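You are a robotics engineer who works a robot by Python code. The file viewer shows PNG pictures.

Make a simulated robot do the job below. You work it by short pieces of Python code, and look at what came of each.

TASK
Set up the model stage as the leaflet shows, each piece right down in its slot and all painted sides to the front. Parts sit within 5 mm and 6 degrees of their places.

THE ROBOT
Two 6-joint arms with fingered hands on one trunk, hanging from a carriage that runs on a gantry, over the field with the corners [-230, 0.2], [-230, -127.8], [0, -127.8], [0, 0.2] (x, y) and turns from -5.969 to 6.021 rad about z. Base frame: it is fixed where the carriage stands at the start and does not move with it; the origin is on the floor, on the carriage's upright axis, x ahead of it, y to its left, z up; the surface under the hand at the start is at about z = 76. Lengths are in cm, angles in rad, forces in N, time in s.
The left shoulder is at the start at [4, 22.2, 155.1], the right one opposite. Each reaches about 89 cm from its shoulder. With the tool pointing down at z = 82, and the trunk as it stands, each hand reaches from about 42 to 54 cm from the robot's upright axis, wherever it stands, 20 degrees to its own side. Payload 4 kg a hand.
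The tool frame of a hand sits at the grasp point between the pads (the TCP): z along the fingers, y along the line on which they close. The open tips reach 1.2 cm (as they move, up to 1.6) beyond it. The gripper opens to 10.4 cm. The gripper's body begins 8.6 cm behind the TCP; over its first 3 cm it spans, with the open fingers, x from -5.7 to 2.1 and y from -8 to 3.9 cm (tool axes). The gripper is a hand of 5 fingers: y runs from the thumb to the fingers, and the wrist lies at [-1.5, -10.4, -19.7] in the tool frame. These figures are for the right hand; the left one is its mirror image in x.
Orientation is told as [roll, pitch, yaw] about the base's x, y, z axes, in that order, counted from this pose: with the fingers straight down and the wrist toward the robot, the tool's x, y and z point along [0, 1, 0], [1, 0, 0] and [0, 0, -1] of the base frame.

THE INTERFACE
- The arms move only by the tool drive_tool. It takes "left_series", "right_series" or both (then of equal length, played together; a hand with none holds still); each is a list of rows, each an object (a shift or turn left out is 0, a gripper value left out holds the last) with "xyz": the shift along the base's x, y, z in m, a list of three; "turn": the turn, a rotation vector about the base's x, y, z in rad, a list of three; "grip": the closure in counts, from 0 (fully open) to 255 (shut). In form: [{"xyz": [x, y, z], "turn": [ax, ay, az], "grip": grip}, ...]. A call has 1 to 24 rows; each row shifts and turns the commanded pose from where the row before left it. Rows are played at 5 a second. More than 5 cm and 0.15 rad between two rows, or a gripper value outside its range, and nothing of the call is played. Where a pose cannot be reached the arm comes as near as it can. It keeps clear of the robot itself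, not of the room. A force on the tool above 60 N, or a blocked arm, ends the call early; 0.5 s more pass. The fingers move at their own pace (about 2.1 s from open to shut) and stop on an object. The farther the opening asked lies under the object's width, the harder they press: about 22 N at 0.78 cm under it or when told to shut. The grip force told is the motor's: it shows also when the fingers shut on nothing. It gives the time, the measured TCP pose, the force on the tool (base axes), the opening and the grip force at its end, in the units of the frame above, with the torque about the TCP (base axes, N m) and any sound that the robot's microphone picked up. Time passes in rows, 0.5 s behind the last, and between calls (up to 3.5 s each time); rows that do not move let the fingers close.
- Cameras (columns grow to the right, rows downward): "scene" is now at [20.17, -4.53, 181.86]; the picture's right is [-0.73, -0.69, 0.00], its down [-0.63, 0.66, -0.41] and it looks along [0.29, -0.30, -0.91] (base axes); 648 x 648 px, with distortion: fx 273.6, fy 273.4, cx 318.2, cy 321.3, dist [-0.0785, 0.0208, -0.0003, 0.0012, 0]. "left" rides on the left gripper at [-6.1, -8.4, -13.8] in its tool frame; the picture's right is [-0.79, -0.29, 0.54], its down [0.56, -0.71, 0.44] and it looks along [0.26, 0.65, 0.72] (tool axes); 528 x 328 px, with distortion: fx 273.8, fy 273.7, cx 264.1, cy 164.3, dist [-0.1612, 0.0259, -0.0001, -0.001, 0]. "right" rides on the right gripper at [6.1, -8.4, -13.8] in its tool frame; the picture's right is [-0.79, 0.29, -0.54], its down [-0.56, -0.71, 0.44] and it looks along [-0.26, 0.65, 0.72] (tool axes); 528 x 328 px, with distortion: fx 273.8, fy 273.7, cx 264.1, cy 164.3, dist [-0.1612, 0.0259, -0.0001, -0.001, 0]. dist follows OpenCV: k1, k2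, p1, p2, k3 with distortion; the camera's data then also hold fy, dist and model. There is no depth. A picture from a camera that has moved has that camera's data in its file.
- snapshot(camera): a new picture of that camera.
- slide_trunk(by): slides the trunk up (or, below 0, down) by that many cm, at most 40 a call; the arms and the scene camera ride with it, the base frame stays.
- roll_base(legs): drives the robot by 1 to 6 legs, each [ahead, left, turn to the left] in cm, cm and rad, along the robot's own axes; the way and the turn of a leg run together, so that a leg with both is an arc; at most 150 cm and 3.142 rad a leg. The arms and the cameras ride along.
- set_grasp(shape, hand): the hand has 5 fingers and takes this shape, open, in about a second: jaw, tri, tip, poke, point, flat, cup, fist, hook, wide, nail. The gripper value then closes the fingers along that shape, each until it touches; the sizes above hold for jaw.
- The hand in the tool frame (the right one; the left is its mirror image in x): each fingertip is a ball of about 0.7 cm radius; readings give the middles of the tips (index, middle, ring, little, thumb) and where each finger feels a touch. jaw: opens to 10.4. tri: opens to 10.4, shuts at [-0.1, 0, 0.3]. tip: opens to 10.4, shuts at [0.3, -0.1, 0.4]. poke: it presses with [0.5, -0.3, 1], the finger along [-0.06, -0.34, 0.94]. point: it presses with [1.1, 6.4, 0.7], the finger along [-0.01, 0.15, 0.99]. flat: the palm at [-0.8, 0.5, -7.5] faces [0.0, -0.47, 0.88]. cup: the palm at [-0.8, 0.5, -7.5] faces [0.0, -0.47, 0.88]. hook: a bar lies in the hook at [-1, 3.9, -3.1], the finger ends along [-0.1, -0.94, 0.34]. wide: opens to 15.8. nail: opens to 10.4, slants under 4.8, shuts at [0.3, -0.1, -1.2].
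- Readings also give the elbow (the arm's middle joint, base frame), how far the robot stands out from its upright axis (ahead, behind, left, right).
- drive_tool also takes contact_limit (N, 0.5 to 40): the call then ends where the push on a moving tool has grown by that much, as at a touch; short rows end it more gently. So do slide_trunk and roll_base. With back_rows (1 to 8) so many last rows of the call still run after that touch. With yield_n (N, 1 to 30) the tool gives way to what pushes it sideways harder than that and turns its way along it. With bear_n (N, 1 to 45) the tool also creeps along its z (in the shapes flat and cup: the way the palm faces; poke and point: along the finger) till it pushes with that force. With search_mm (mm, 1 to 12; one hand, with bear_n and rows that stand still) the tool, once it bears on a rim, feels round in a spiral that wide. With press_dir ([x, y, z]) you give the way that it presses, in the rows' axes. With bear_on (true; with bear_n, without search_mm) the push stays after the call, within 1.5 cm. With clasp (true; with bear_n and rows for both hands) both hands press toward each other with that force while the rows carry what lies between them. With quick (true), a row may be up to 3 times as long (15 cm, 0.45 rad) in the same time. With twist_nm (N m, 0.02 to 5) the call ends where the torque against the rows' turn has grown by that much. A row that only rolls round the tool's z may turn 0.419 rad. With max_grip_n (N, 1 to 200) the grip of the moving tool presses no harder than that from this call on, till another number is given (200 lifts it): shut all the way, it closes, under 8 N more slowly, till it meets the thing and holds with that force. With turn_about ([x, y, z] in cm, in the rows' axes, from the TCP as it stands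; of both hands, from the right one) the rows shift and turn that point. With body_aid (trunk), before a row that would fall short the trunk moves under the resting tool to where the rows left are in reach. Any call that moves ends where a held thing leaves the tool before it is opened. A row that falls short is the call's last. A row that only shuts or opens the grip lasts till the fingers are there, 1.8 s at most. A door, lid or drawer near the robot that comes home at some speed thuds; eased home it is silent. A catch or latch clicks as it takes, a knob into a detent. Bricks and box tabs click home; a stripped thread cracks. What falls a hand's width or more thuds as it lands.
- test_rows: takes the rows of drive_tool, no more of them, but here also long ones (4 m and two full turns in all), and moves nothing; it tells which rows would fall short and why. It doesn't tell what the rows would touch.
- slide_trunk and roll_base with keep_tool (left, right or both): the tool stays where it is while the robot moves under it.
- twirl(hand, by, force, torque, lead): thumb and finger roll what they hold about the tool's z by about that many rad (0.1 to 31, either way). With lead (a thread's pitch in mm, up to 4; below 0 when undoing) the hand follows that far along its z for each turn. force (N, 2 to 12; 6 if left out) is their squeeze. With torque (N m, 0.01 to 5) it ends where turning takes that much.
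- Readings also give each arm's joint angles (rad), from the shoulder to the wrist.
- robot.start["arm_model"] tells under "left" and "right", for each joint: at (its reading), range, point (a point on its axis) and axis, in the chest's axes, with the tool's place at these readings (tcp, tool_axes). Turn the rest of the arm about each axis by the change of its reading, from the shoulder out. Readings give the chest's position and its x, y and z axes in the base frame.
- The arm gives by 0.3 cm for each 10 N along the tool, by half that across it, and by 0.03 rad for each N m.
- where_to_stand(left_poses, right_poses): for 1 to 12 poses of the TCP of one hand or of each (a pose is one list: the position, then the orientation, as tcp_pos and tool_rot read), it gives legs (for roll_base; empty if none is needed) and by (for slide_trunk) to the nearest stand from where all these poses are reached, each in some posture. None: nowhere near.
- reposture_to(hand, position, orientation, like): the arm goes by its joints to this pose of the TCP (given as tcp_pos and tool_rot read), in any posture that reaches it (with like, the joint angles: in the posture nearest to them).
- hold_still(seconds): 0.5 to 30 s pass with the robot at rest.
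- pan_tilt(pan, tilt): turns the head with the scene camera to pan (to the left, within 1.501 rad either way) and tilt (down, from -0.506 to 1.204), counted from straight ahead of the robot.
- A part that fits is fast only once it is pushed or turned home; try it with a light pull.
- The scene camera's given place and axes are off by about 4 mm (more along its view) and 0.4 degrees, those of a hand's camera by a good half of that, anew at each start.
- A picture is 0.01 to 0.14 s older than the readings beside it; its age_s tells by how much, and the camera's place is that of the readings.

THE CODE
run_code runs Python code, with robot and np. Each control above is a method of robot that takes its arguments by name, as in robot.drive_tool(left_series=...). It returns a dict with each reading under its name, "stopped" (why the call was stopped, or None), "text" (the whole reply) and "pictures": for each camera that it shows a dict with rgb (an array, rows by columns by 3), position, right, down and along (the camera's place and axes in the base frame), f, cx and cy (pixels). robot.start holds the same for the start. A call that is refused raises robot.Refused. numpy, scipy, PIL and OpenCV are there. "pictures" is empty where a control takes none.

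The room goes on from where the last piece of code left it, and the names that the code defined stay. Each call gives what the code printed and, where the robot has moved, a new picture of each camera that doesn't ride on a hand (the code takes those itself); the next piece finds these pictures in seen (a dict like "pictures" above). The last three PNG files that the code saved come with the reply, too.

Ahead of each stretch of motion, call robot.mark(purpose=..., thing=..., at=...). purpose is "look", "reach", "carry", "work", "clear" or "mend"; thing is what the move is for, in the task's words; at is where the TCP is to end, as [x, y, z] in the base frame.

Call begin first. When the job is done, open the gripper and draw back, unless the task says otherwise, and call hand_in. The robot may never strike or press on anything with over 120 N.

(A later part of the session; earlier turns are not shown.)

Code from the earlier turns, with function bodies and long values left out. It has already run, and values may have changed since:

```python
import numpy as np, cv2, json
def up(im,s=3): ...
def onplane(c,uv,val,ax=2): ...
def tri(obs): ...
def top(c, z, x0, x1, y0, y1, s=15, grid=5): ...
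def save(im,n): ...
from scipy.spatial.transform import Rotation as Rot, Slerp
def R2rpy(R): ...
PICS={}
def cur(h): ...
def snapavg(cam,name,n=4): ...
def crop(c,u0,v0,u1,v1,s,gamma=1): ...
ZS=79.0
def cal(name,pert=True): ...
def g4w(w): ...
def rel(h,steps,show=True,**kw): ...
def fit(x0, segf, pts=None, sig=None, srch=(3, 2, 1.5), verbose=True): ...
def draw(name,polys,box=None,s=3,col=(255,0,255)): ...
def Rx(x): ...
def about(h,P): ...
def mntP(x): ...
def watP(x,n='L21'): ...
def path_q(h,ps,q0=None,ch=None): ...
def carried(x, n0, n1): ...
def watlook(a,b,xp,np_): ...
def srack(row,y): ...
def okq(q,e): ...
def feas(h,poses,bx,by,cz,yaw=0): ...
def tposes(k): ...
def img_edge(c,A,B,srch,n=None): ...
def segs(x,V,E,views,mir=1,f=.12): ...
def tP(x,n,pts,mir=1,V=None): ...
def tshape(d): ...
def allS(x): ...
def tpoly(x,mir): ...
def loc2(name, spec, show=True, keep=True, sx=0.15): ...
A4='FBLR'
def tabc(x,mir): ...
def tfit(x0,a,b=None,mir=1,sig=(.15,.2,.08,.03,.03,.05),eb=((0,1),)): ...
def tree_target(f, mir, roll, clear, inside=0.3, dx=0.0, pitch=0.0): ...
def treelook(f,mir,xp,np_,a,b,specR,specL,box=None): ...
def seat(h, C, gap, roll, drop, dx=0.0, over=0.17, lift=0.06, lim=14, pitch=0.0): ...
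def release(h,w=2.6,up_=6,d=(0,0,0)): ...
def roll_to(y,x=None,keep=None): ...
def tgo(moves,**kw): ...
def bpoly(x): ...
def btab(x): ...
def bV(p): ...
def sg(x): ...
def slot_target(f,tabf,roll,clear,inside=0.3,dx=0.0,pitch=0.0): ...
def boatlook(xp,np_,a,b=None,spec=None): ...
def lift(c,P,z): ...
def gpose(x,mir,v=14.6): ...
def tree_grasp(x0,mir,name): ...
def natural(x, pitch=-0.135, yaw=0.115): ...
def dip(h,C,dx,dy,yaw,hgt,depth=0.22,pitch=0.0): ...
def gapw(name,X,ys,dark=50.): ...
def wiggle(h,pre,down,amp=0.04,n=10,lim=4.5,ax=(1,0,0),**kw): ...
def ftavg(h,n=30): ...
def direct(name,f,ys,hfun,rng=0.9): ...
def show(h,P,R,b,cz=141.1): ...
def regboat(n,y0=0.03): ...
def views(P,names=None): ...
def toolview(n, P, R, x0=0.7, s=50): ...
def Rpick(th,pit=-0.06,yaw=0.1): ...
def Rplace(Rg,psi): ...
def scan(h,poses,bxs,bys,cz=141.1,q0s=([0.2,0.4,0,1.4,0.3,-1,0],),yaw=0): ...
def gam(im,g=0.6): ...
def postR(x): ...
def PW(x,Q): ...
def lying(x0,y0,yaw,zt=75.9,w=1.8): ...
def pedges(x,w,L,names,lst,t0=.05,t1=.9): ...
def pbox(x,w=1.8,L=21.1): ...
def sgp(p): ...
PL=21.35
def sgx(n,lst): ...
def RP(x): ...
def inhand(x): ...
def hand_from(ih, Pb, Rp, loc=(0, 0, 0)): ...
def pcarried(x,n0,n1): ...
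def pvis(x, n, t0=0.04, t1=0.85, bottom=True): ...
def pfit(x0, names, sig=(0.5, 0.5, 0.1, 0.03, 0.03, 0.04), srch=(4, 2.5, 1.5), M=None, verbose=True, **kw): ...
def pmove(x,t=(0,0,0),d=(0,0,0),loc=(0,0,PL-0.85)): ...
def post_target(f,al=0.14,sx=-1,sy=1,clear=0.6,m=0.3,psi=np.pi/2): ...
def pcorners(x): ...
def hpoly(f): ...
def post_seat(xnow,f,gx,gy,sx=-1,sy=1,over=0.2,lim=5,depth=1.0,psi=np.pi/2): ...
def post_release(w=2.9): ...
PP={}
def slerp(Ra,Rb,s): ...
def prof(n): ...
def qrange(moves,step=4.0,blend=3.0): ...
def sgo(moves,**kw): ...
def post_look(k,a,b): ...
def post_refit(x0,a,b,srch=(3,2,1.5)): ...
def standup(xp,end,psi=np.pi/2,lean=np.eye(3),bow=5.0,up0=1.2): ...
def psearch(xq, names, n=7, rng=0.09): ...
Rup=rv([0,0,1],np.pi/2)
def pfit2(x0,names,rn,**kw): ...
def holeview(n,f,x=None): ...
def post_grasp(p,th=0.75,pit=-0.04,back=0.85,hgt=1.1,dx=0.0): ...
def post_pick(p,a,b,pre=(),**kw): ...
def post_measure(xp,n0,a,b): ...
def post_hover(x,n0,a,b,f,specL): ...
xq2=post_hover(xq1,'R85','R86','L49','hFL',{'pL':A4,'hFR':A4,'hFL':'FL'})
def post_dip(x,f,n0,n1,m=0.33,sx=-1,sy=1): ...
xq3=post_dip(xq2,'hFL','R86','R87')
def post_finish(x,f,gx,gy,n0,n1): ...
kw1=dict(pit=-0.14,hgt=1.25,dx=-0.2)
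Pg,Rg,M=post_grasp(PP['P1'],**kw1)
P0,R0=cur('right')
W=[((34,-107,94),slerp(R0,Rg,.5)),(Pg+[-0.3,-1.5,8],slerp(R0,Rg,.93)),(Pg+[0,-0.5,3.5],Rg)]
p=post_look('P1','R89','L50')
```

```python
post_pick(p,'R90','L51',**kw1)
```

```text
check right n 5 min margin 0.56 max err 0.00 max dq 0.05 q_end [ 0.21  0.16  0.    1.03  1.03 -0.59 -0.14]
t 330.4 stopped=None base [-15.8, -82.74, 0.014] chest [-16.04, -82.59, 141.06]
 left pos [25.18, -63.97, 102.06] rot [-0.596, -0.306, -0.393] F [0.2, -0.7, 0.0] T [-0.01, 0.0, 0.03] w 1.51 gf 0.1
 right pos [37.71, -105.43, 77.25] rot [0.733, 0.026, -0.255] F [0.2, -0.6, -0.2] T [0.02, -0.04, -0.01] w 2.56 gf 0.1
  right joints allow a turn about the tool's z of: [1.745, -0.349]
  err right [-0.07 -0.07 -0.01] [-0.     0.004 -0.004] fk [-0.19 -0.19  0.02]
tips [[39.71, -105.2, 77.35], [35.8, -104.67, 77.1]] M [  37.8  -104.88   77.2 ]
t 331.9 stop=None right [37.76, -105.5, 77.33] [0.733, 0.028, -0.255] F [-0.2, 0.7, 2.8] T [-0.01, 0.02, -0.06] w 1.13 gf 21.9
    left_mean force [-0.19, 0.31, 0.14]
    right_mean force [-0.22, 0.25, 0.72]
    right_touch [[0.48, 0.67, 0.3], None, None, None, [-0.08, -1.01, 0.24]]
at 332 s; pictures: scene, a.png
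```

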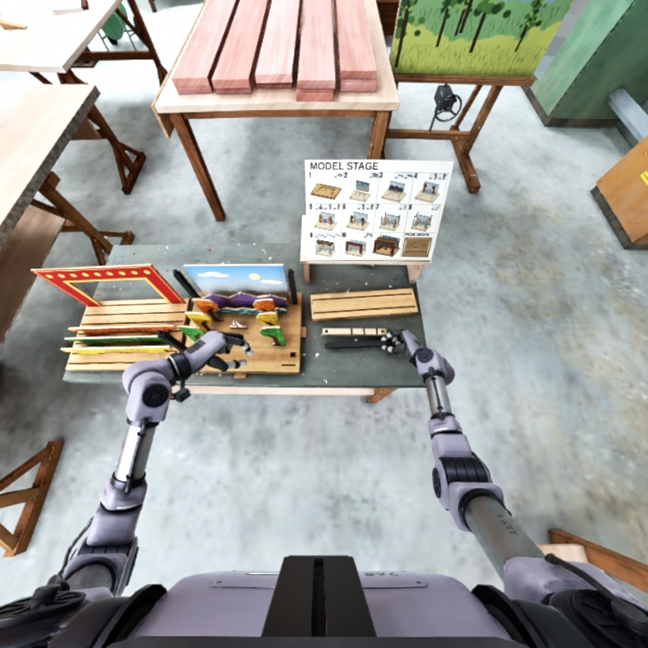

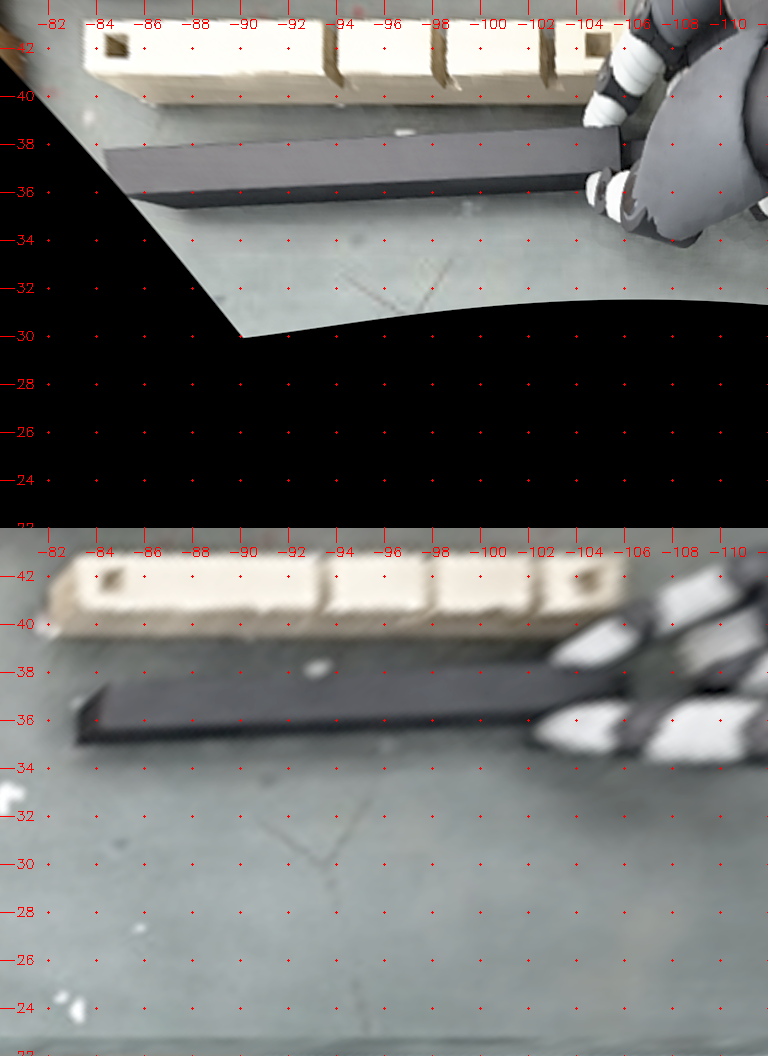

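```python
xp=np.r_[36.85,-84.4,77.05,np.pi/2,-0.1,0.048]
ih,W=standup(xp,(31,-104.5,102.7),bow=6)
robot.mark(purpose='carry',thing='fourth post (front right)',at=[32.8,-73.5,97.6])
sgo({'right':W},step=4.0,blend=2.0)
def post_measure(xp,n0,a,b):
    snapavg('right',a,6);snapavg('left',b,3);loc2(b,{'hFR':A4,'pR':A4},show=False)
    x1=pfit(psearch(pcarried(xp,n0,a),[a,b],n=8,rng=.11),[a,b],srch=(2.5,1.5,1.2),verbose=False)
    x=pfit2(x1,[a],a);x[:3]=0.7*x1[:3]+0.3*x[:3]
    save(gam(draw(a,pbox(x,1.8,PL),(0,160,300,270),3.5),.6),'a.png');save(gam(draw(b,pbox(x,1.8,PL),(370,40,490,210),5),.7),'b.png');print(pcorners(x).round(2));return x
xq1=post_measure(xp,'R90','R91','L52')
```

```text
right 20 min [-0.25  0.04  0.    1.13  0.08 -1.1  -1.49] max [ 0.17  0.44  0.    2.21  1.1  -0.6   0.37] err 0.00
 check right n 20 min margin 0.31 max err 0.00 max dq 0.27 q_end [-0.25  0.44  0.    2.21  1.1  -0.83 -1.49]
t 336.4 stopped=None base [-15.8, -82.74, 0.014] chest [-16.05, -82.6, 141.06]
 left pos [25.17, -63.98, 102.05] rot [-0.596, -0.306, -0.393] F [0.3, 0.5, -0.1] T [-0.03, -0.01, 0.0] w 1.51 gf 0.1
 right pos [30.77, -104.54, 103.17] rot [-0.832, -0.299, 1.444] F [-0.5, -1.2, -0.9] T [0.0, 0.02, 0.01] w 1.04 gf 22.4
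  right_touch: [[0.62, 0.8, 0.38], None, None, None, [0.09, -1.02, 0.37]]
  right joints allow a turn about the tool's z of: [1.396, -1.396]
  err right [ 0.06  0.03 -0.15] [-0.004 -0.002  0.002] fk [-0.23 -0.02 -0.12]
search 120.0 [ 0.082 -0.014]
post [ 3.15970e+01 -1.03057e+02  8.24970e+01 -3.50000e-02 -6.80000e-02
  1.57500e+00]
post [ 3.16280e+01 -1.03043e+02  8.24850e+01 -3.70000e-02 -6.90000e-02
  1.57500e+00]
post [ 3.18140e+01 -1.02934e+02  8.22020e+01 -3.10000e-02 -7.00000e-02
  1.51500e+00]
post [ 3.18530e+01 -1.02913e+02  8.21380e+01 -3.10000e-02 -7.00000e-02
  1.51700e+00]
mid [0.14, -0.15, -0.04] [0.08, 0.19, -0.05] [ 3.18530e+01 -1.02913e+02  8.21380e+01 -3.10000e-02 -7.00000e-02
  1.51800e+00]
[[  30.82 -102.07   82.42]
 [  32.62 -102.17   82.48]
 [  32.52 -103.96   82.35]
 [  30.73 -103.86   82.3 ]]
at 336 s; pictures: scene, a.png, b.png
```

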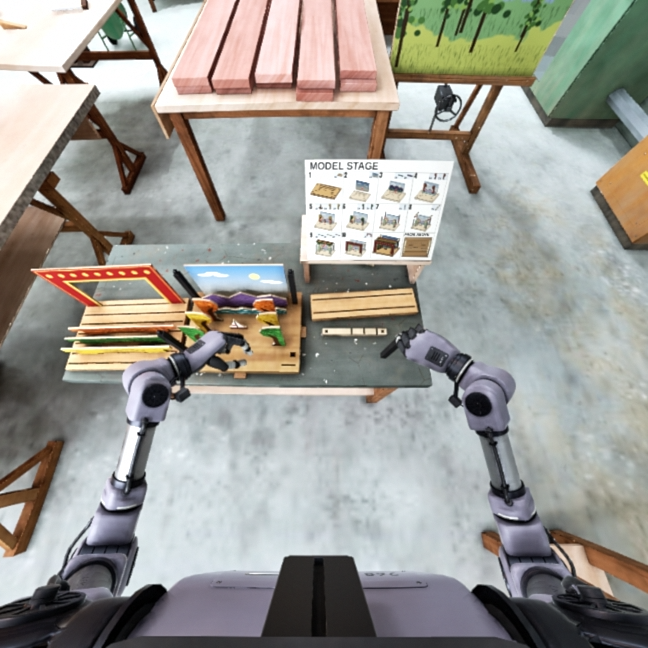

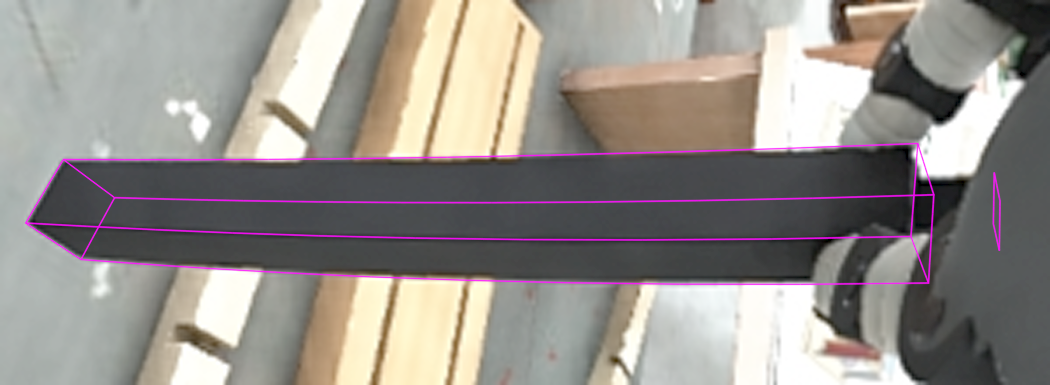

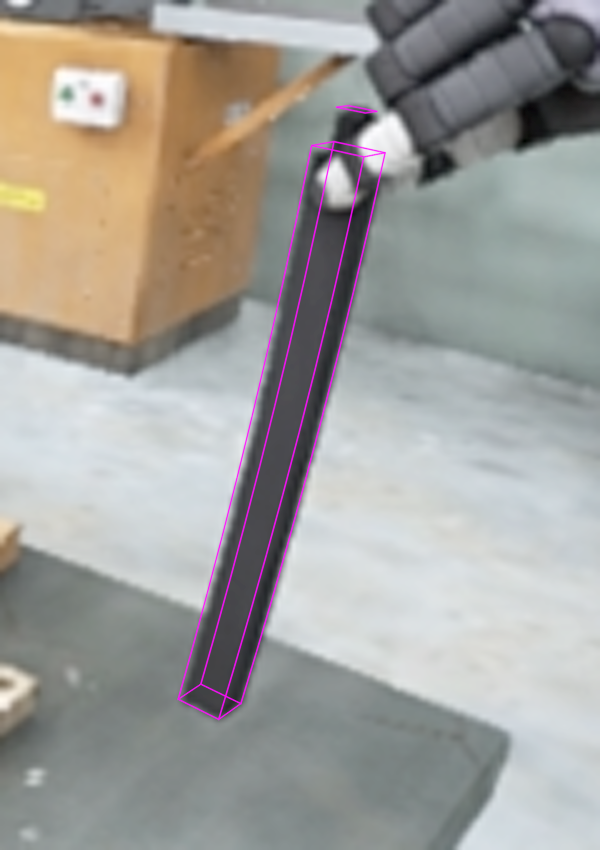

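```python
xq1[5]=1.54
ih=inhand(xq1);xt=post_target('hFR',clear=0.7);Ph,Rh=hand_from(ih,xt[:3],RP(xt));print(Ph,R2rpy(Rh))
roll_to(-55.5,-17)
W=[hand_from(ih,xt[:3]+[-0.8,-0.5,1.2],slerp(Rup,RP(xt),.7)),(Ph,Rh)]
sgo({'right':W},tail=1,step=2.5)
xq2=post_hover(xq1,'R91','R92','L53','hFR',{'pR':A4,'hFR':'FL'})
```

```text
[ 29.963642   -70.98509479 100.46889496] [-0.96095176 -0.09931668  1.49446829]
roll t 338.6 None [-16.81, -55.38, 141.04] [1.0, 0.0064, 0.0] L [24.13, -36.87, 102.13] R [29.8, -77.25, 103.22]
right 4 min [-0.24 -0.03  0.    2.19  0.73 -1.07 -1.86] max [-0.22  0.35  0.    2.22  1.02 -0.89 -1.54] err 0.00
 check right n 4 min margin 0.29 max err 0.00 max dq 0.17 q_end [-0.23 -0.03  0.    2.19  0.73 -1.06 -1.86]
t 340.0 stopped=None base [-16.79, -54.96, 0.006] chest [-16.79, -55.35, 141.04]
 left pos [24.15, -36.85, 102.13] rot [-0.598, -0.305, -0.393] F [0.5, 0.5, -0.7] T [0.03, 0.0, 0.0] w 1.51 gf 0.1
 right pos [29.84, -71.04, 100.49] rot [-0.96, -0.099, 1.493] F [0.1, 0.1, -0.5] T [-0.03, 0.05, 0.04] w 1.04 gf 22.2
  right_touch: [[0.61, 0.8, 0.35], None, None, None, [0.07, -1.0, 0.37]]
  right joints allow a turn about the tool's z of: [1.047, -0.698]
  err right [-0.12 -0.05  0.02] [-0.     0.001 -0.001] fk [-0.02 -0.15 -0.03]
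R92 off [-0.1   0.06 -0.01] hFRF 0.00 hFRL -0.00
post [ 32.872 -73.826  79.918  -0.127   0.139   1.56 ]
post [ 32.813 -73.844  79.989  -0.123   0.143   1.59 ]
post [ 32.787 -73.849  80.025  -0.123   0.143   1.588]
mid [-0.09, -0.17, 0.06] [-0.06, -0.01, -0.26] [ 32.787 -73.849  80.025  -0.123   0.143   1.588]
carried [ 33.02 -73.9   80.    -0.14   0.14   1.56] 
 [[ 31.88 -72.99  79.79]
 [ 33.66 -72.93  80.01]
 [ 33.7  -74.71  80.26]
 [ 31.91 -74.77  80.04]]
at 340 s; pictures: scene, a.png, b.png
```

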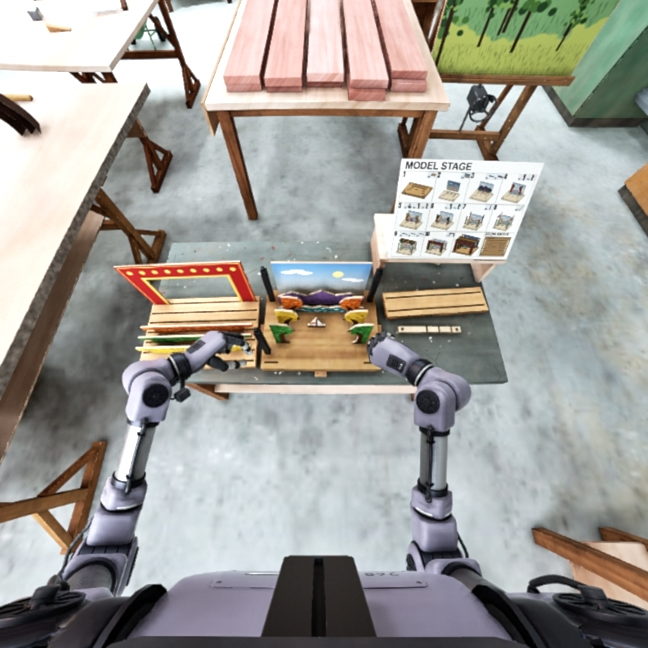

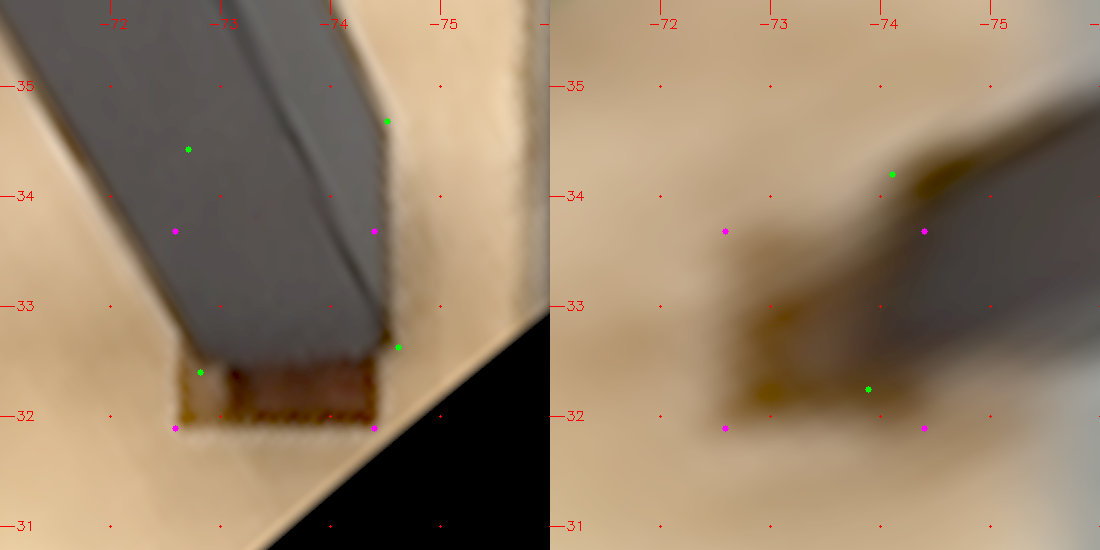

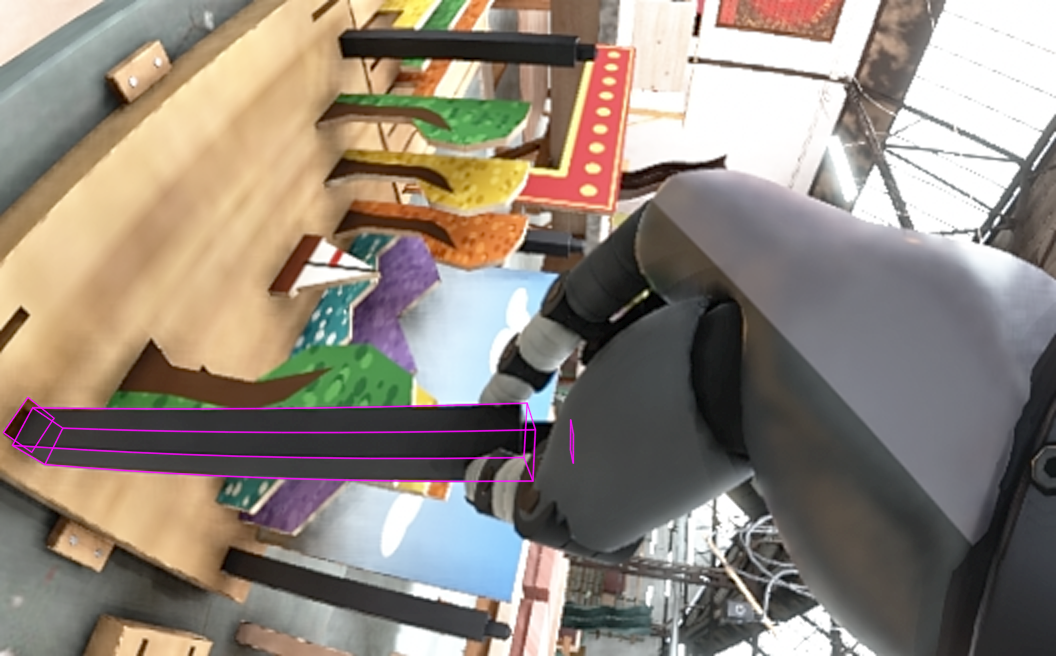

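```python
xq2[5]=1.572;xq2[0]+=0.07
xq3=post_dip(xq2,'hFR','R92','R93')
```

```text
dip [ 0.26  0.04 -0.4 ] [ 0.001 -0.001 -0.01 ]
t 341.8 stop=stopped in row 7 (right hand): the force on the tool changed by as much as was asked; the commanded pose now lies on the row's line, as far along as the tool got right [30.14, -71.15, 99.79] [-0.959, -0.1, 1.484] F [-0.6, -0.4, 0.6] T [-0.01, -0.02, 0.01] w 1.04 gf 22.1
    right_touch [[0.6, 0.82, 0.39], None, None, None, [0.11, -1.02, 0.31]]
    stopped in row 7 (right hand) the force on the tool changed by as much as was asked; the commanded pose now lies on the row's line, as far along as the tool got
post [ 33.158 -73.794  79.322  -0.125   0.141   1.563]
post [ 33.071 -73.841  79.318  -0.122   0.144   1.581]
post [ 33.086 -73.834  79.319  -0.123   0.143   1.578]
mid [0.0, 0.03, 0.01] [-0.1, -0.12, -0.14] [ 33.086 -73.834  79.319  -0.123   0.143   1.578]
[[ 32.19 -72.96  79.08]
 [ 33.97 -72.92  79.3 ]
 [ 33.98 -74.7   79.56]
 [ 32.2  -74.75  79.34]]
at 342 s; pictures: scene, a.png
```

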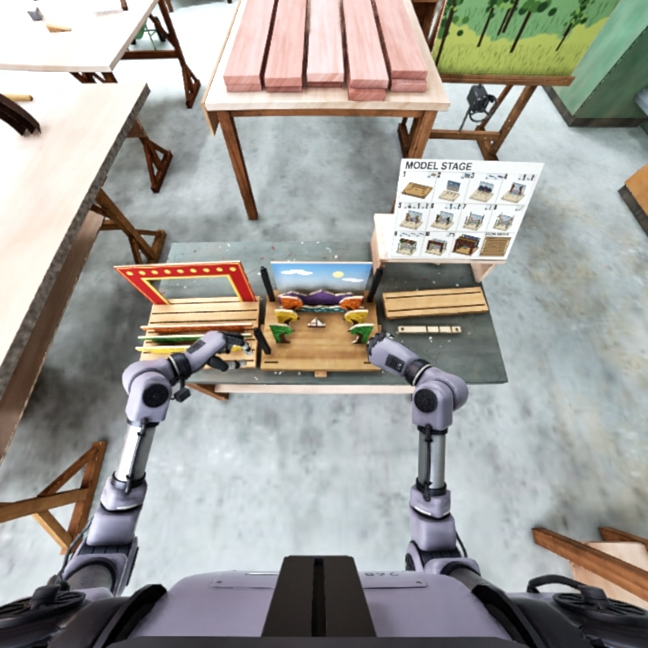

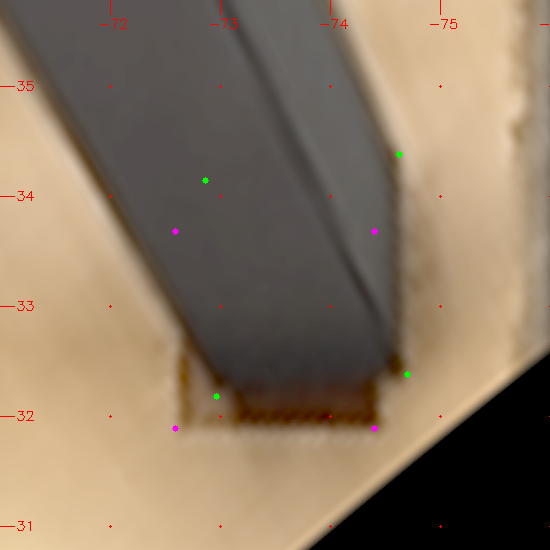

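```python
xq4=post_finish(xq3,'hFR',0.43,0.26,'R93','R94')
```

```text
t 344.8 stop=None right [32.48, -73.73, 99.22] [-0.82, -0.226, 1.442] F [0.6, 0.0, -1.2] T [0.03, -0.06, 0.0] w 1.03 gf 22.0
    left_mean force [0.07, 0.02, 0.14]
    right_mean force [0.19, 0.55, -0.59]
    right_touch [[0.63, 0.76, 0.45], None, None, None, [0.04, -1.03, 0.26]]
t 347.1 stop=stopped in row 8 (right hand): the force on the tool changed by as much as was asked; the commanded pose now lies on the row's line, as far along as the tool got right [32.29, -73.68, 97.74] [-0.823, -0.232, 1.443] F [0.5, 1.2, 1.3] T [-0.01, -0.01, 0.04] w 1.03 gf 21.8
    right_touch [[0.6, 0.82, 0.45], None, None, None, [0.02, -0.96, 0.3]]
    stopped in row 8 (right hand) the force on the tool changed by as much as was asked; the commanded pose now lies on the row's line, as far along as the tool got
post [ 3.2865e+01 -7.3660e+01  7.6588e+01 -8.0000e-03 -8.0000e-03  1.5700e+00]
at 347 s; pictures: scene, a.png, b.png
```

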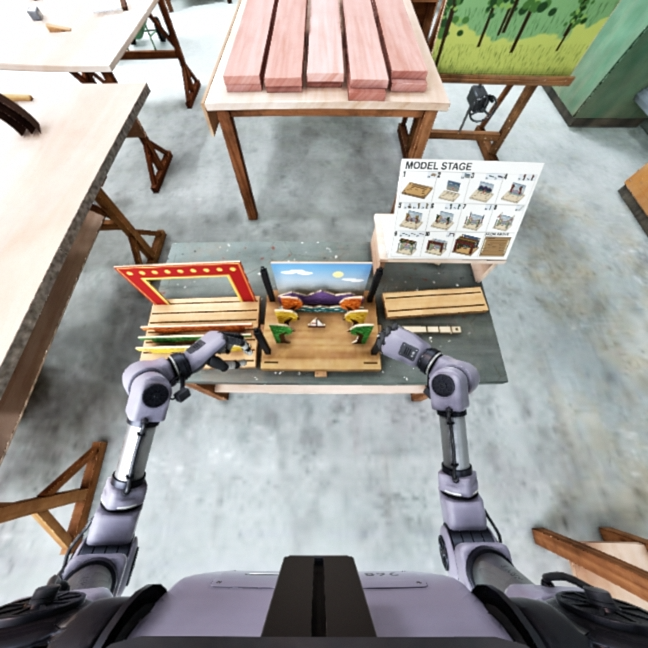

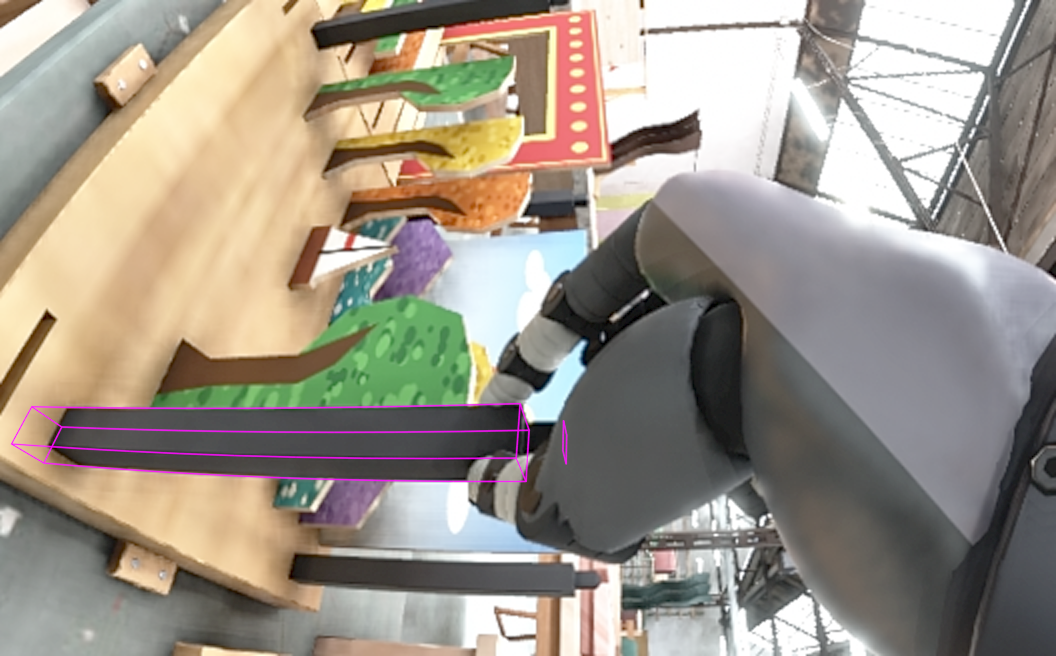

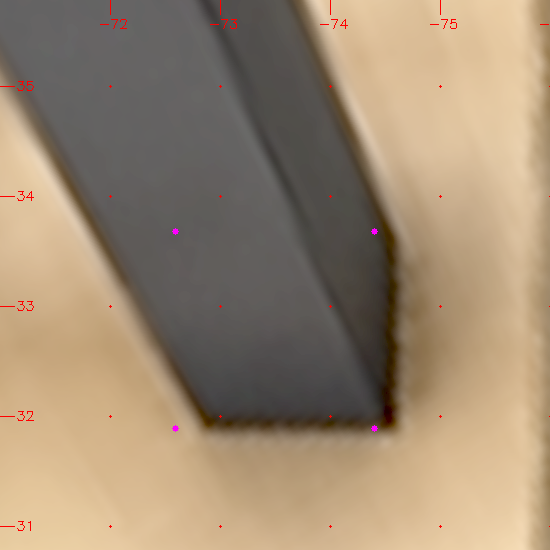

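```python
robot.mark(purpose='clear',thing='fourth post (front right)',at=[27,-74.2,101.2])
post_release()
snapavg('right','R95',4);snapavg('left','L54',4);snapavg('scene','S4',4)
for P in [(73,-86,77.9),(66.5,-106,77.9),(62,-95,90)]:print(P,views(np.array(P,float))[:14])
save(np.vstack([gam(top(cal(n),77.85,58,80,-116,-76,24,grid=2),.7) for n in('R69','R72')]),'a.png')
save(gam(crop(cal('R69'),160,0,430,90,4),.7),'b.png')
```

```text
t 349.4 stop=None right [27.06, -74.34, 101.25] [-0.828, -0.227, 1.444] F [-0.1, -0.1, -0.4] T [0.04, -0.01, -0.03] w 2.93 gf 0.0
(73, -86, 77.9) [(39.5, 'R40'), (40.1, 'R28'), (40.1, 'R29'), (42.5, 'R39'), (42.8, 'R63'), (43.7, 'R57'), (45.3, 'R62'), (46.2, 'R56'), (46.6, 'L19'), (46.9, 'L18'), (47.0, 'L17'), (47.1, 'L16'), (47.8, 'L15'), (47.9, 'R48')]
(66.5, -106, 77.9) [(34.2, 'R63'), (37.3, 'R62'), (37.5, 'R48'), (40.1, 'R90'), (40.5, 'R47'), (41.5, 'R89'), (43.0, 'R78'), (44.4, 'R77'), (46.2, 'R34'), (47.2, 'R83'), (52.2, 'R69'), (55.5, 'R72'), (58.2, 'R91'), (60.2, 'R85')]
(62, -95, 90) [(22.7, 'R28'), (22.7, 'R29'), (24.2, 'R63'), (26.7, 'R62'), (29.5, 'R48'), (31.6, 'R47'), (33.0, 'R22'), (33.5, 'R3'), (34.6, 'R23'), (42.4, 'R2'), (48.8, 'R72'), (49.9, 'R79'), (51.6, 'R1'), (51.7, 'R91')]
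at 349 s; pictures: scene, a.png, b.png
```

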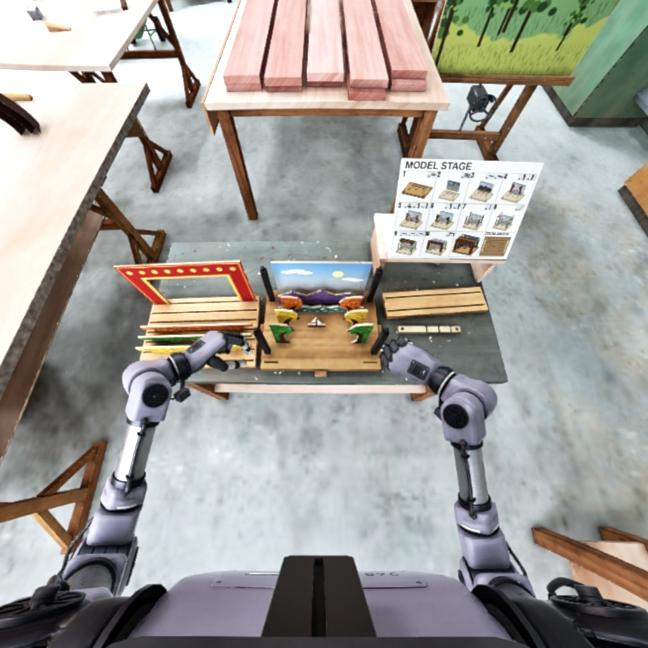

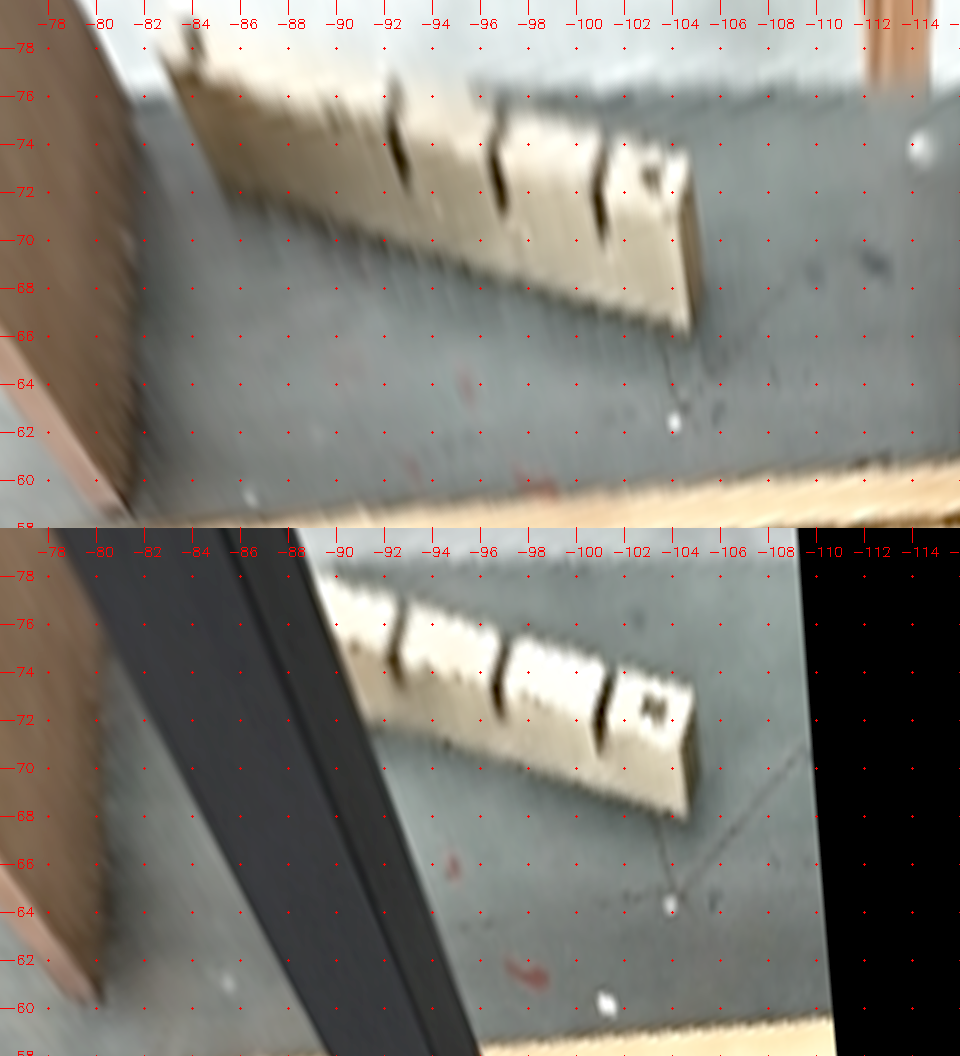

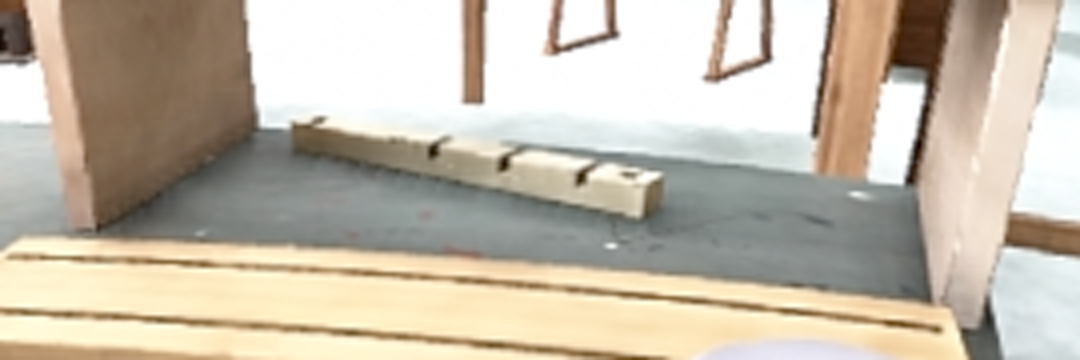

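```python
save(gam(up(PICS['R63']['rgb'],2),.7),'a.png');save(gam(up(PICS['R40']['rgb'],2),.7),'b.png');save(gam(np.rot90(np.array(up(PICS['R91']['rgb'],2))).copy(),.7),'c.png')
for n in('R63','R40','R39','R62','R72','R91','R69','R34','L38'):print(n,cal(n)['position'].round(1))
```

```text
R63 [  45.9 -104.9  105.2]
R40 [ 44.3 -85.8 105.1]
R39 [ 43.6 -85.3 108.6]
R62 [  45.5 -104.6  108.7]
R72 [  18.5 -110.8  105.4]
R91 [  15.7 -111.9  105.6]
R69 [  17.3 -111.2   94.5]
R34 [ 37.4 -78.9 101.4]
L38 [ 18.9 -55.1 113.7]
at 349 s; pictures: a.png, b.png, c.png
```

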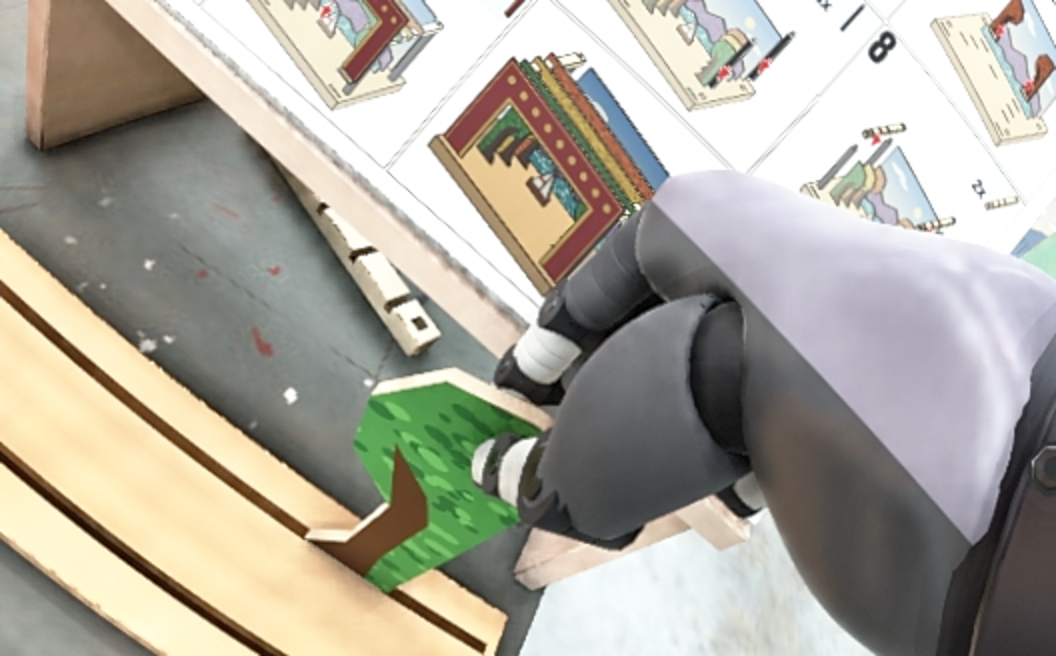

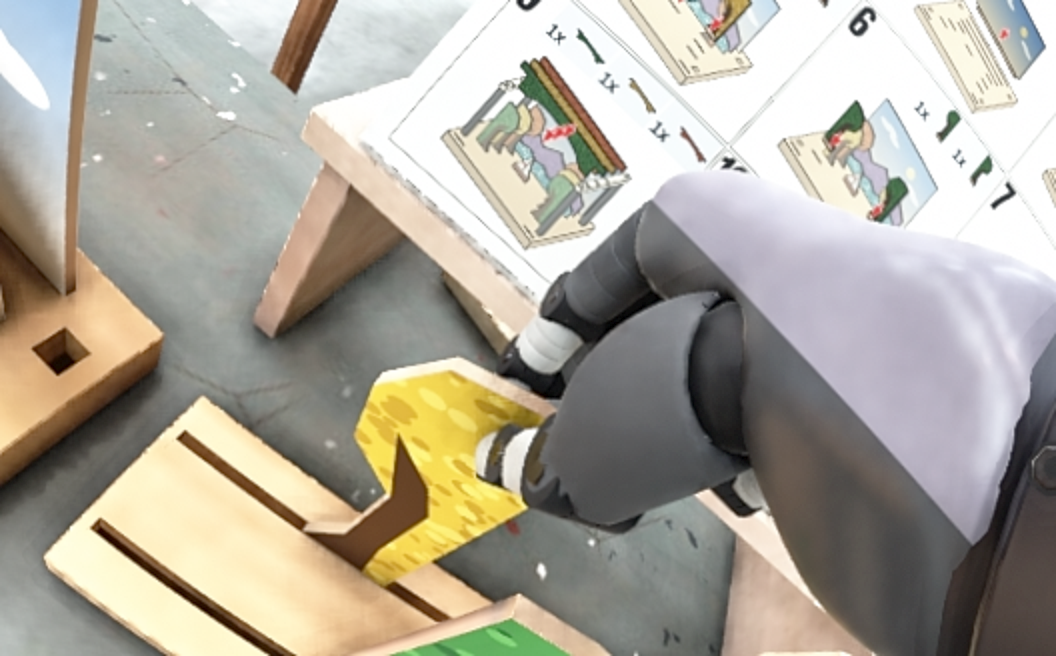

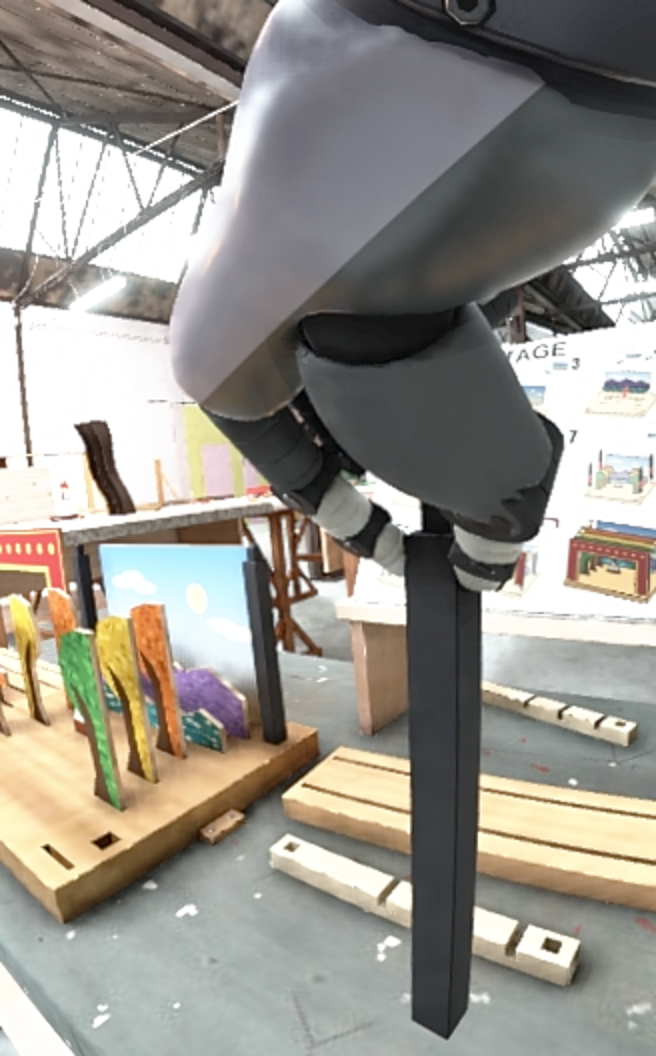

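```python
def T(*o):X,r=tri([(cal(n),(u/2-.25,v/2-.25)) for n,u,v in o]);print(X.round(2),[q.tolist() for q in r]);return X
lo=T(('R40',303,135),('R34',505,131),('R91',1055-615,336),('R39',288,201),('R56',296,123))
hi=T(('R40',312,109),('R34',520,105),('R39',298,176),('R56',302,101))
print('right corner',onplane(cal('R63'),(360,276),lo[2]).round(2),onplane(cal('R63'),(374.5,267.5),hi[2]).round(2))
print('legs',onplane(cal('R40'),(273/2,338/2),75.95).round(2),onplane(cal('R63'),(42/2,150/2),75.95).round(2),onplane(cal('R63'),(514/2,574/2),75.95).round(2),onplane(cal('R63'),(532/2,591/2),75.95).round(2))
# beam frame: origin = bottom centre of the hole at the notched end; u toward the other hole, v to the left of u, w up
BW,BH,BE0,BL_=2.3,1.95,1.5,20.04
def BWd(x,Q):return np.array(Q,float)@RP(x).T+x[:3]
def bbox(x,w=None,h=None):
    w=(w or BW)/2;h=h or BH;a,b=-BE0,BL_+BE0;sq=np.array([[a,-w],[b,-w],[b,w],[a,w],[a,-w]]);s=.55
    o=[BWd(x,np.c_[sq,np.full(5,z)]) for z in(0,h)]+[BWd(x,[[*q,0],[*q,h]]) for q in sq[:4]]
    return o+[BWd(x,[[u+i*s,j*s,h] for i,j in((1,1),(1,-1),(-1,-1),(-1,1),(1,1))]) for u in(0,BL_)]
def bsegs(x,n,w=None,h=None,e0=None,u0=-1.2,u1=21.2,ends=True,holes=True,mid=False,hs=.55):
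    w=(w or BW)/2;h=h or BH;e0=e0 or BE0;o=RP(x).T@(cal(n)['position']-x[:3]);s=1 if o[1]>0 else -1;out=[]
    out+=[(n,*BWd(x,[[u0,-s*w,h],[u1,-s*w,h]]))]
    out+=[(n,*BWd(x,[[u0,s*w,0],[u1,s*w,0]]))] if abs(o[1])>w else [(n,*BWd(x,[[u0,s*w,h],[u1,s*w,h]]))]
    if mid:out+=[(n,*BWd(x,[[u0,s*w,h],[u1,s*w,h]]))]
    if ends:
        for u,sg in((-e0,-1),(BL_+e0,1)):
            z=0 if (o[0]-u)*sg>0 else h;out+=[(n,*BWd(x,[[u,-w*.7,z],[u,w*.7,z]]))]
    if holes:
        for u in(0,BL_):
            for sg in(1,-1):out+=[(n,*BWd(x,[[u-.35,sg*hs,h],[u+.35,sg*hs,h]])),(n,*BWd(x,[[u+sg*hs,-.35,h],[u+sg*hs,.35,h]]))]
    return out
def xb(p):return np.r_[p[0],p[1],75.95,0,0,p[2]]
p=fit([42.05,-104.7,np.pi/2,2.3,1.95,1.5,.55],lambda p:sum([bsegs(xb(p),n,p[3],p[4],p[5],mid=(n!='L51'),hs=p[6]) for n in('R84','R78','R83','R1','L38')],[]),sig=(.3,.3,.02,.2,.2,.2,.1),srch=(2.5,1.5,1.2),verbose=False);print(p.round(3))
B1=xb(p);BW,BH,BE0=p[3:6]
p2=fit([72.7,-103.2,np.pi/2-0.28,0,0,0],lambda p:sum([bsegs(xb(p),n,holes=False,ends=(n=='R69'),u1=(21 if n=='R69' else 10)) for n in('R69','R72','R91')],[]),sig=(.5,.5,.03,1,1,1),srch=(3,2,1.2),verbose=False);B2=xb(p2);print(B2.round(3),BWd(B2,[[BL_,0,0],[BL_/2,0,0]]).round(2))
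save(gam(draw('R84',bbox(B1),(40,30,330,130),3.5),.8),'a.png');save(gam(draw('R69',bbox(B2),(215,15,340,65),8),.8),'b.png');save(gam(draw('R63',bbox(B2),(100,50,240,190),5),.8),'c.png')
```

```text
[ 61.85 -75.97  90.34] [[-0.0, 1.1], [1.0, 0.2], [-0.4, 0.2], [1.3, 0.1], [-1.9, -2.0]]
[ 62.3  -75.64  91.44] [[0.6, 0.2], [-0.3, 1.5], [0.7, 0.4], [-1.0, -1.8]]
right corner [  61.83 -120.55   90.34] [  62.76 -121.12   91.44]
legs [ 63.14 -78.41  75.95] [ 63.28 -78.43  75.95] [  63.29 -118.22   75.95] [  63.11 -119.84   75.95]
[  41.892 -104.923    1.571    2.231    1.991    1.317    0.514]
[  72.824 -103.229   75.95     0.       0.       1.314] [[ 77.92 -83.85  75.95]
 [ 75.37 -93.54  75.95]]
at 349 s; pictures: a.png, b.png, c.png
```

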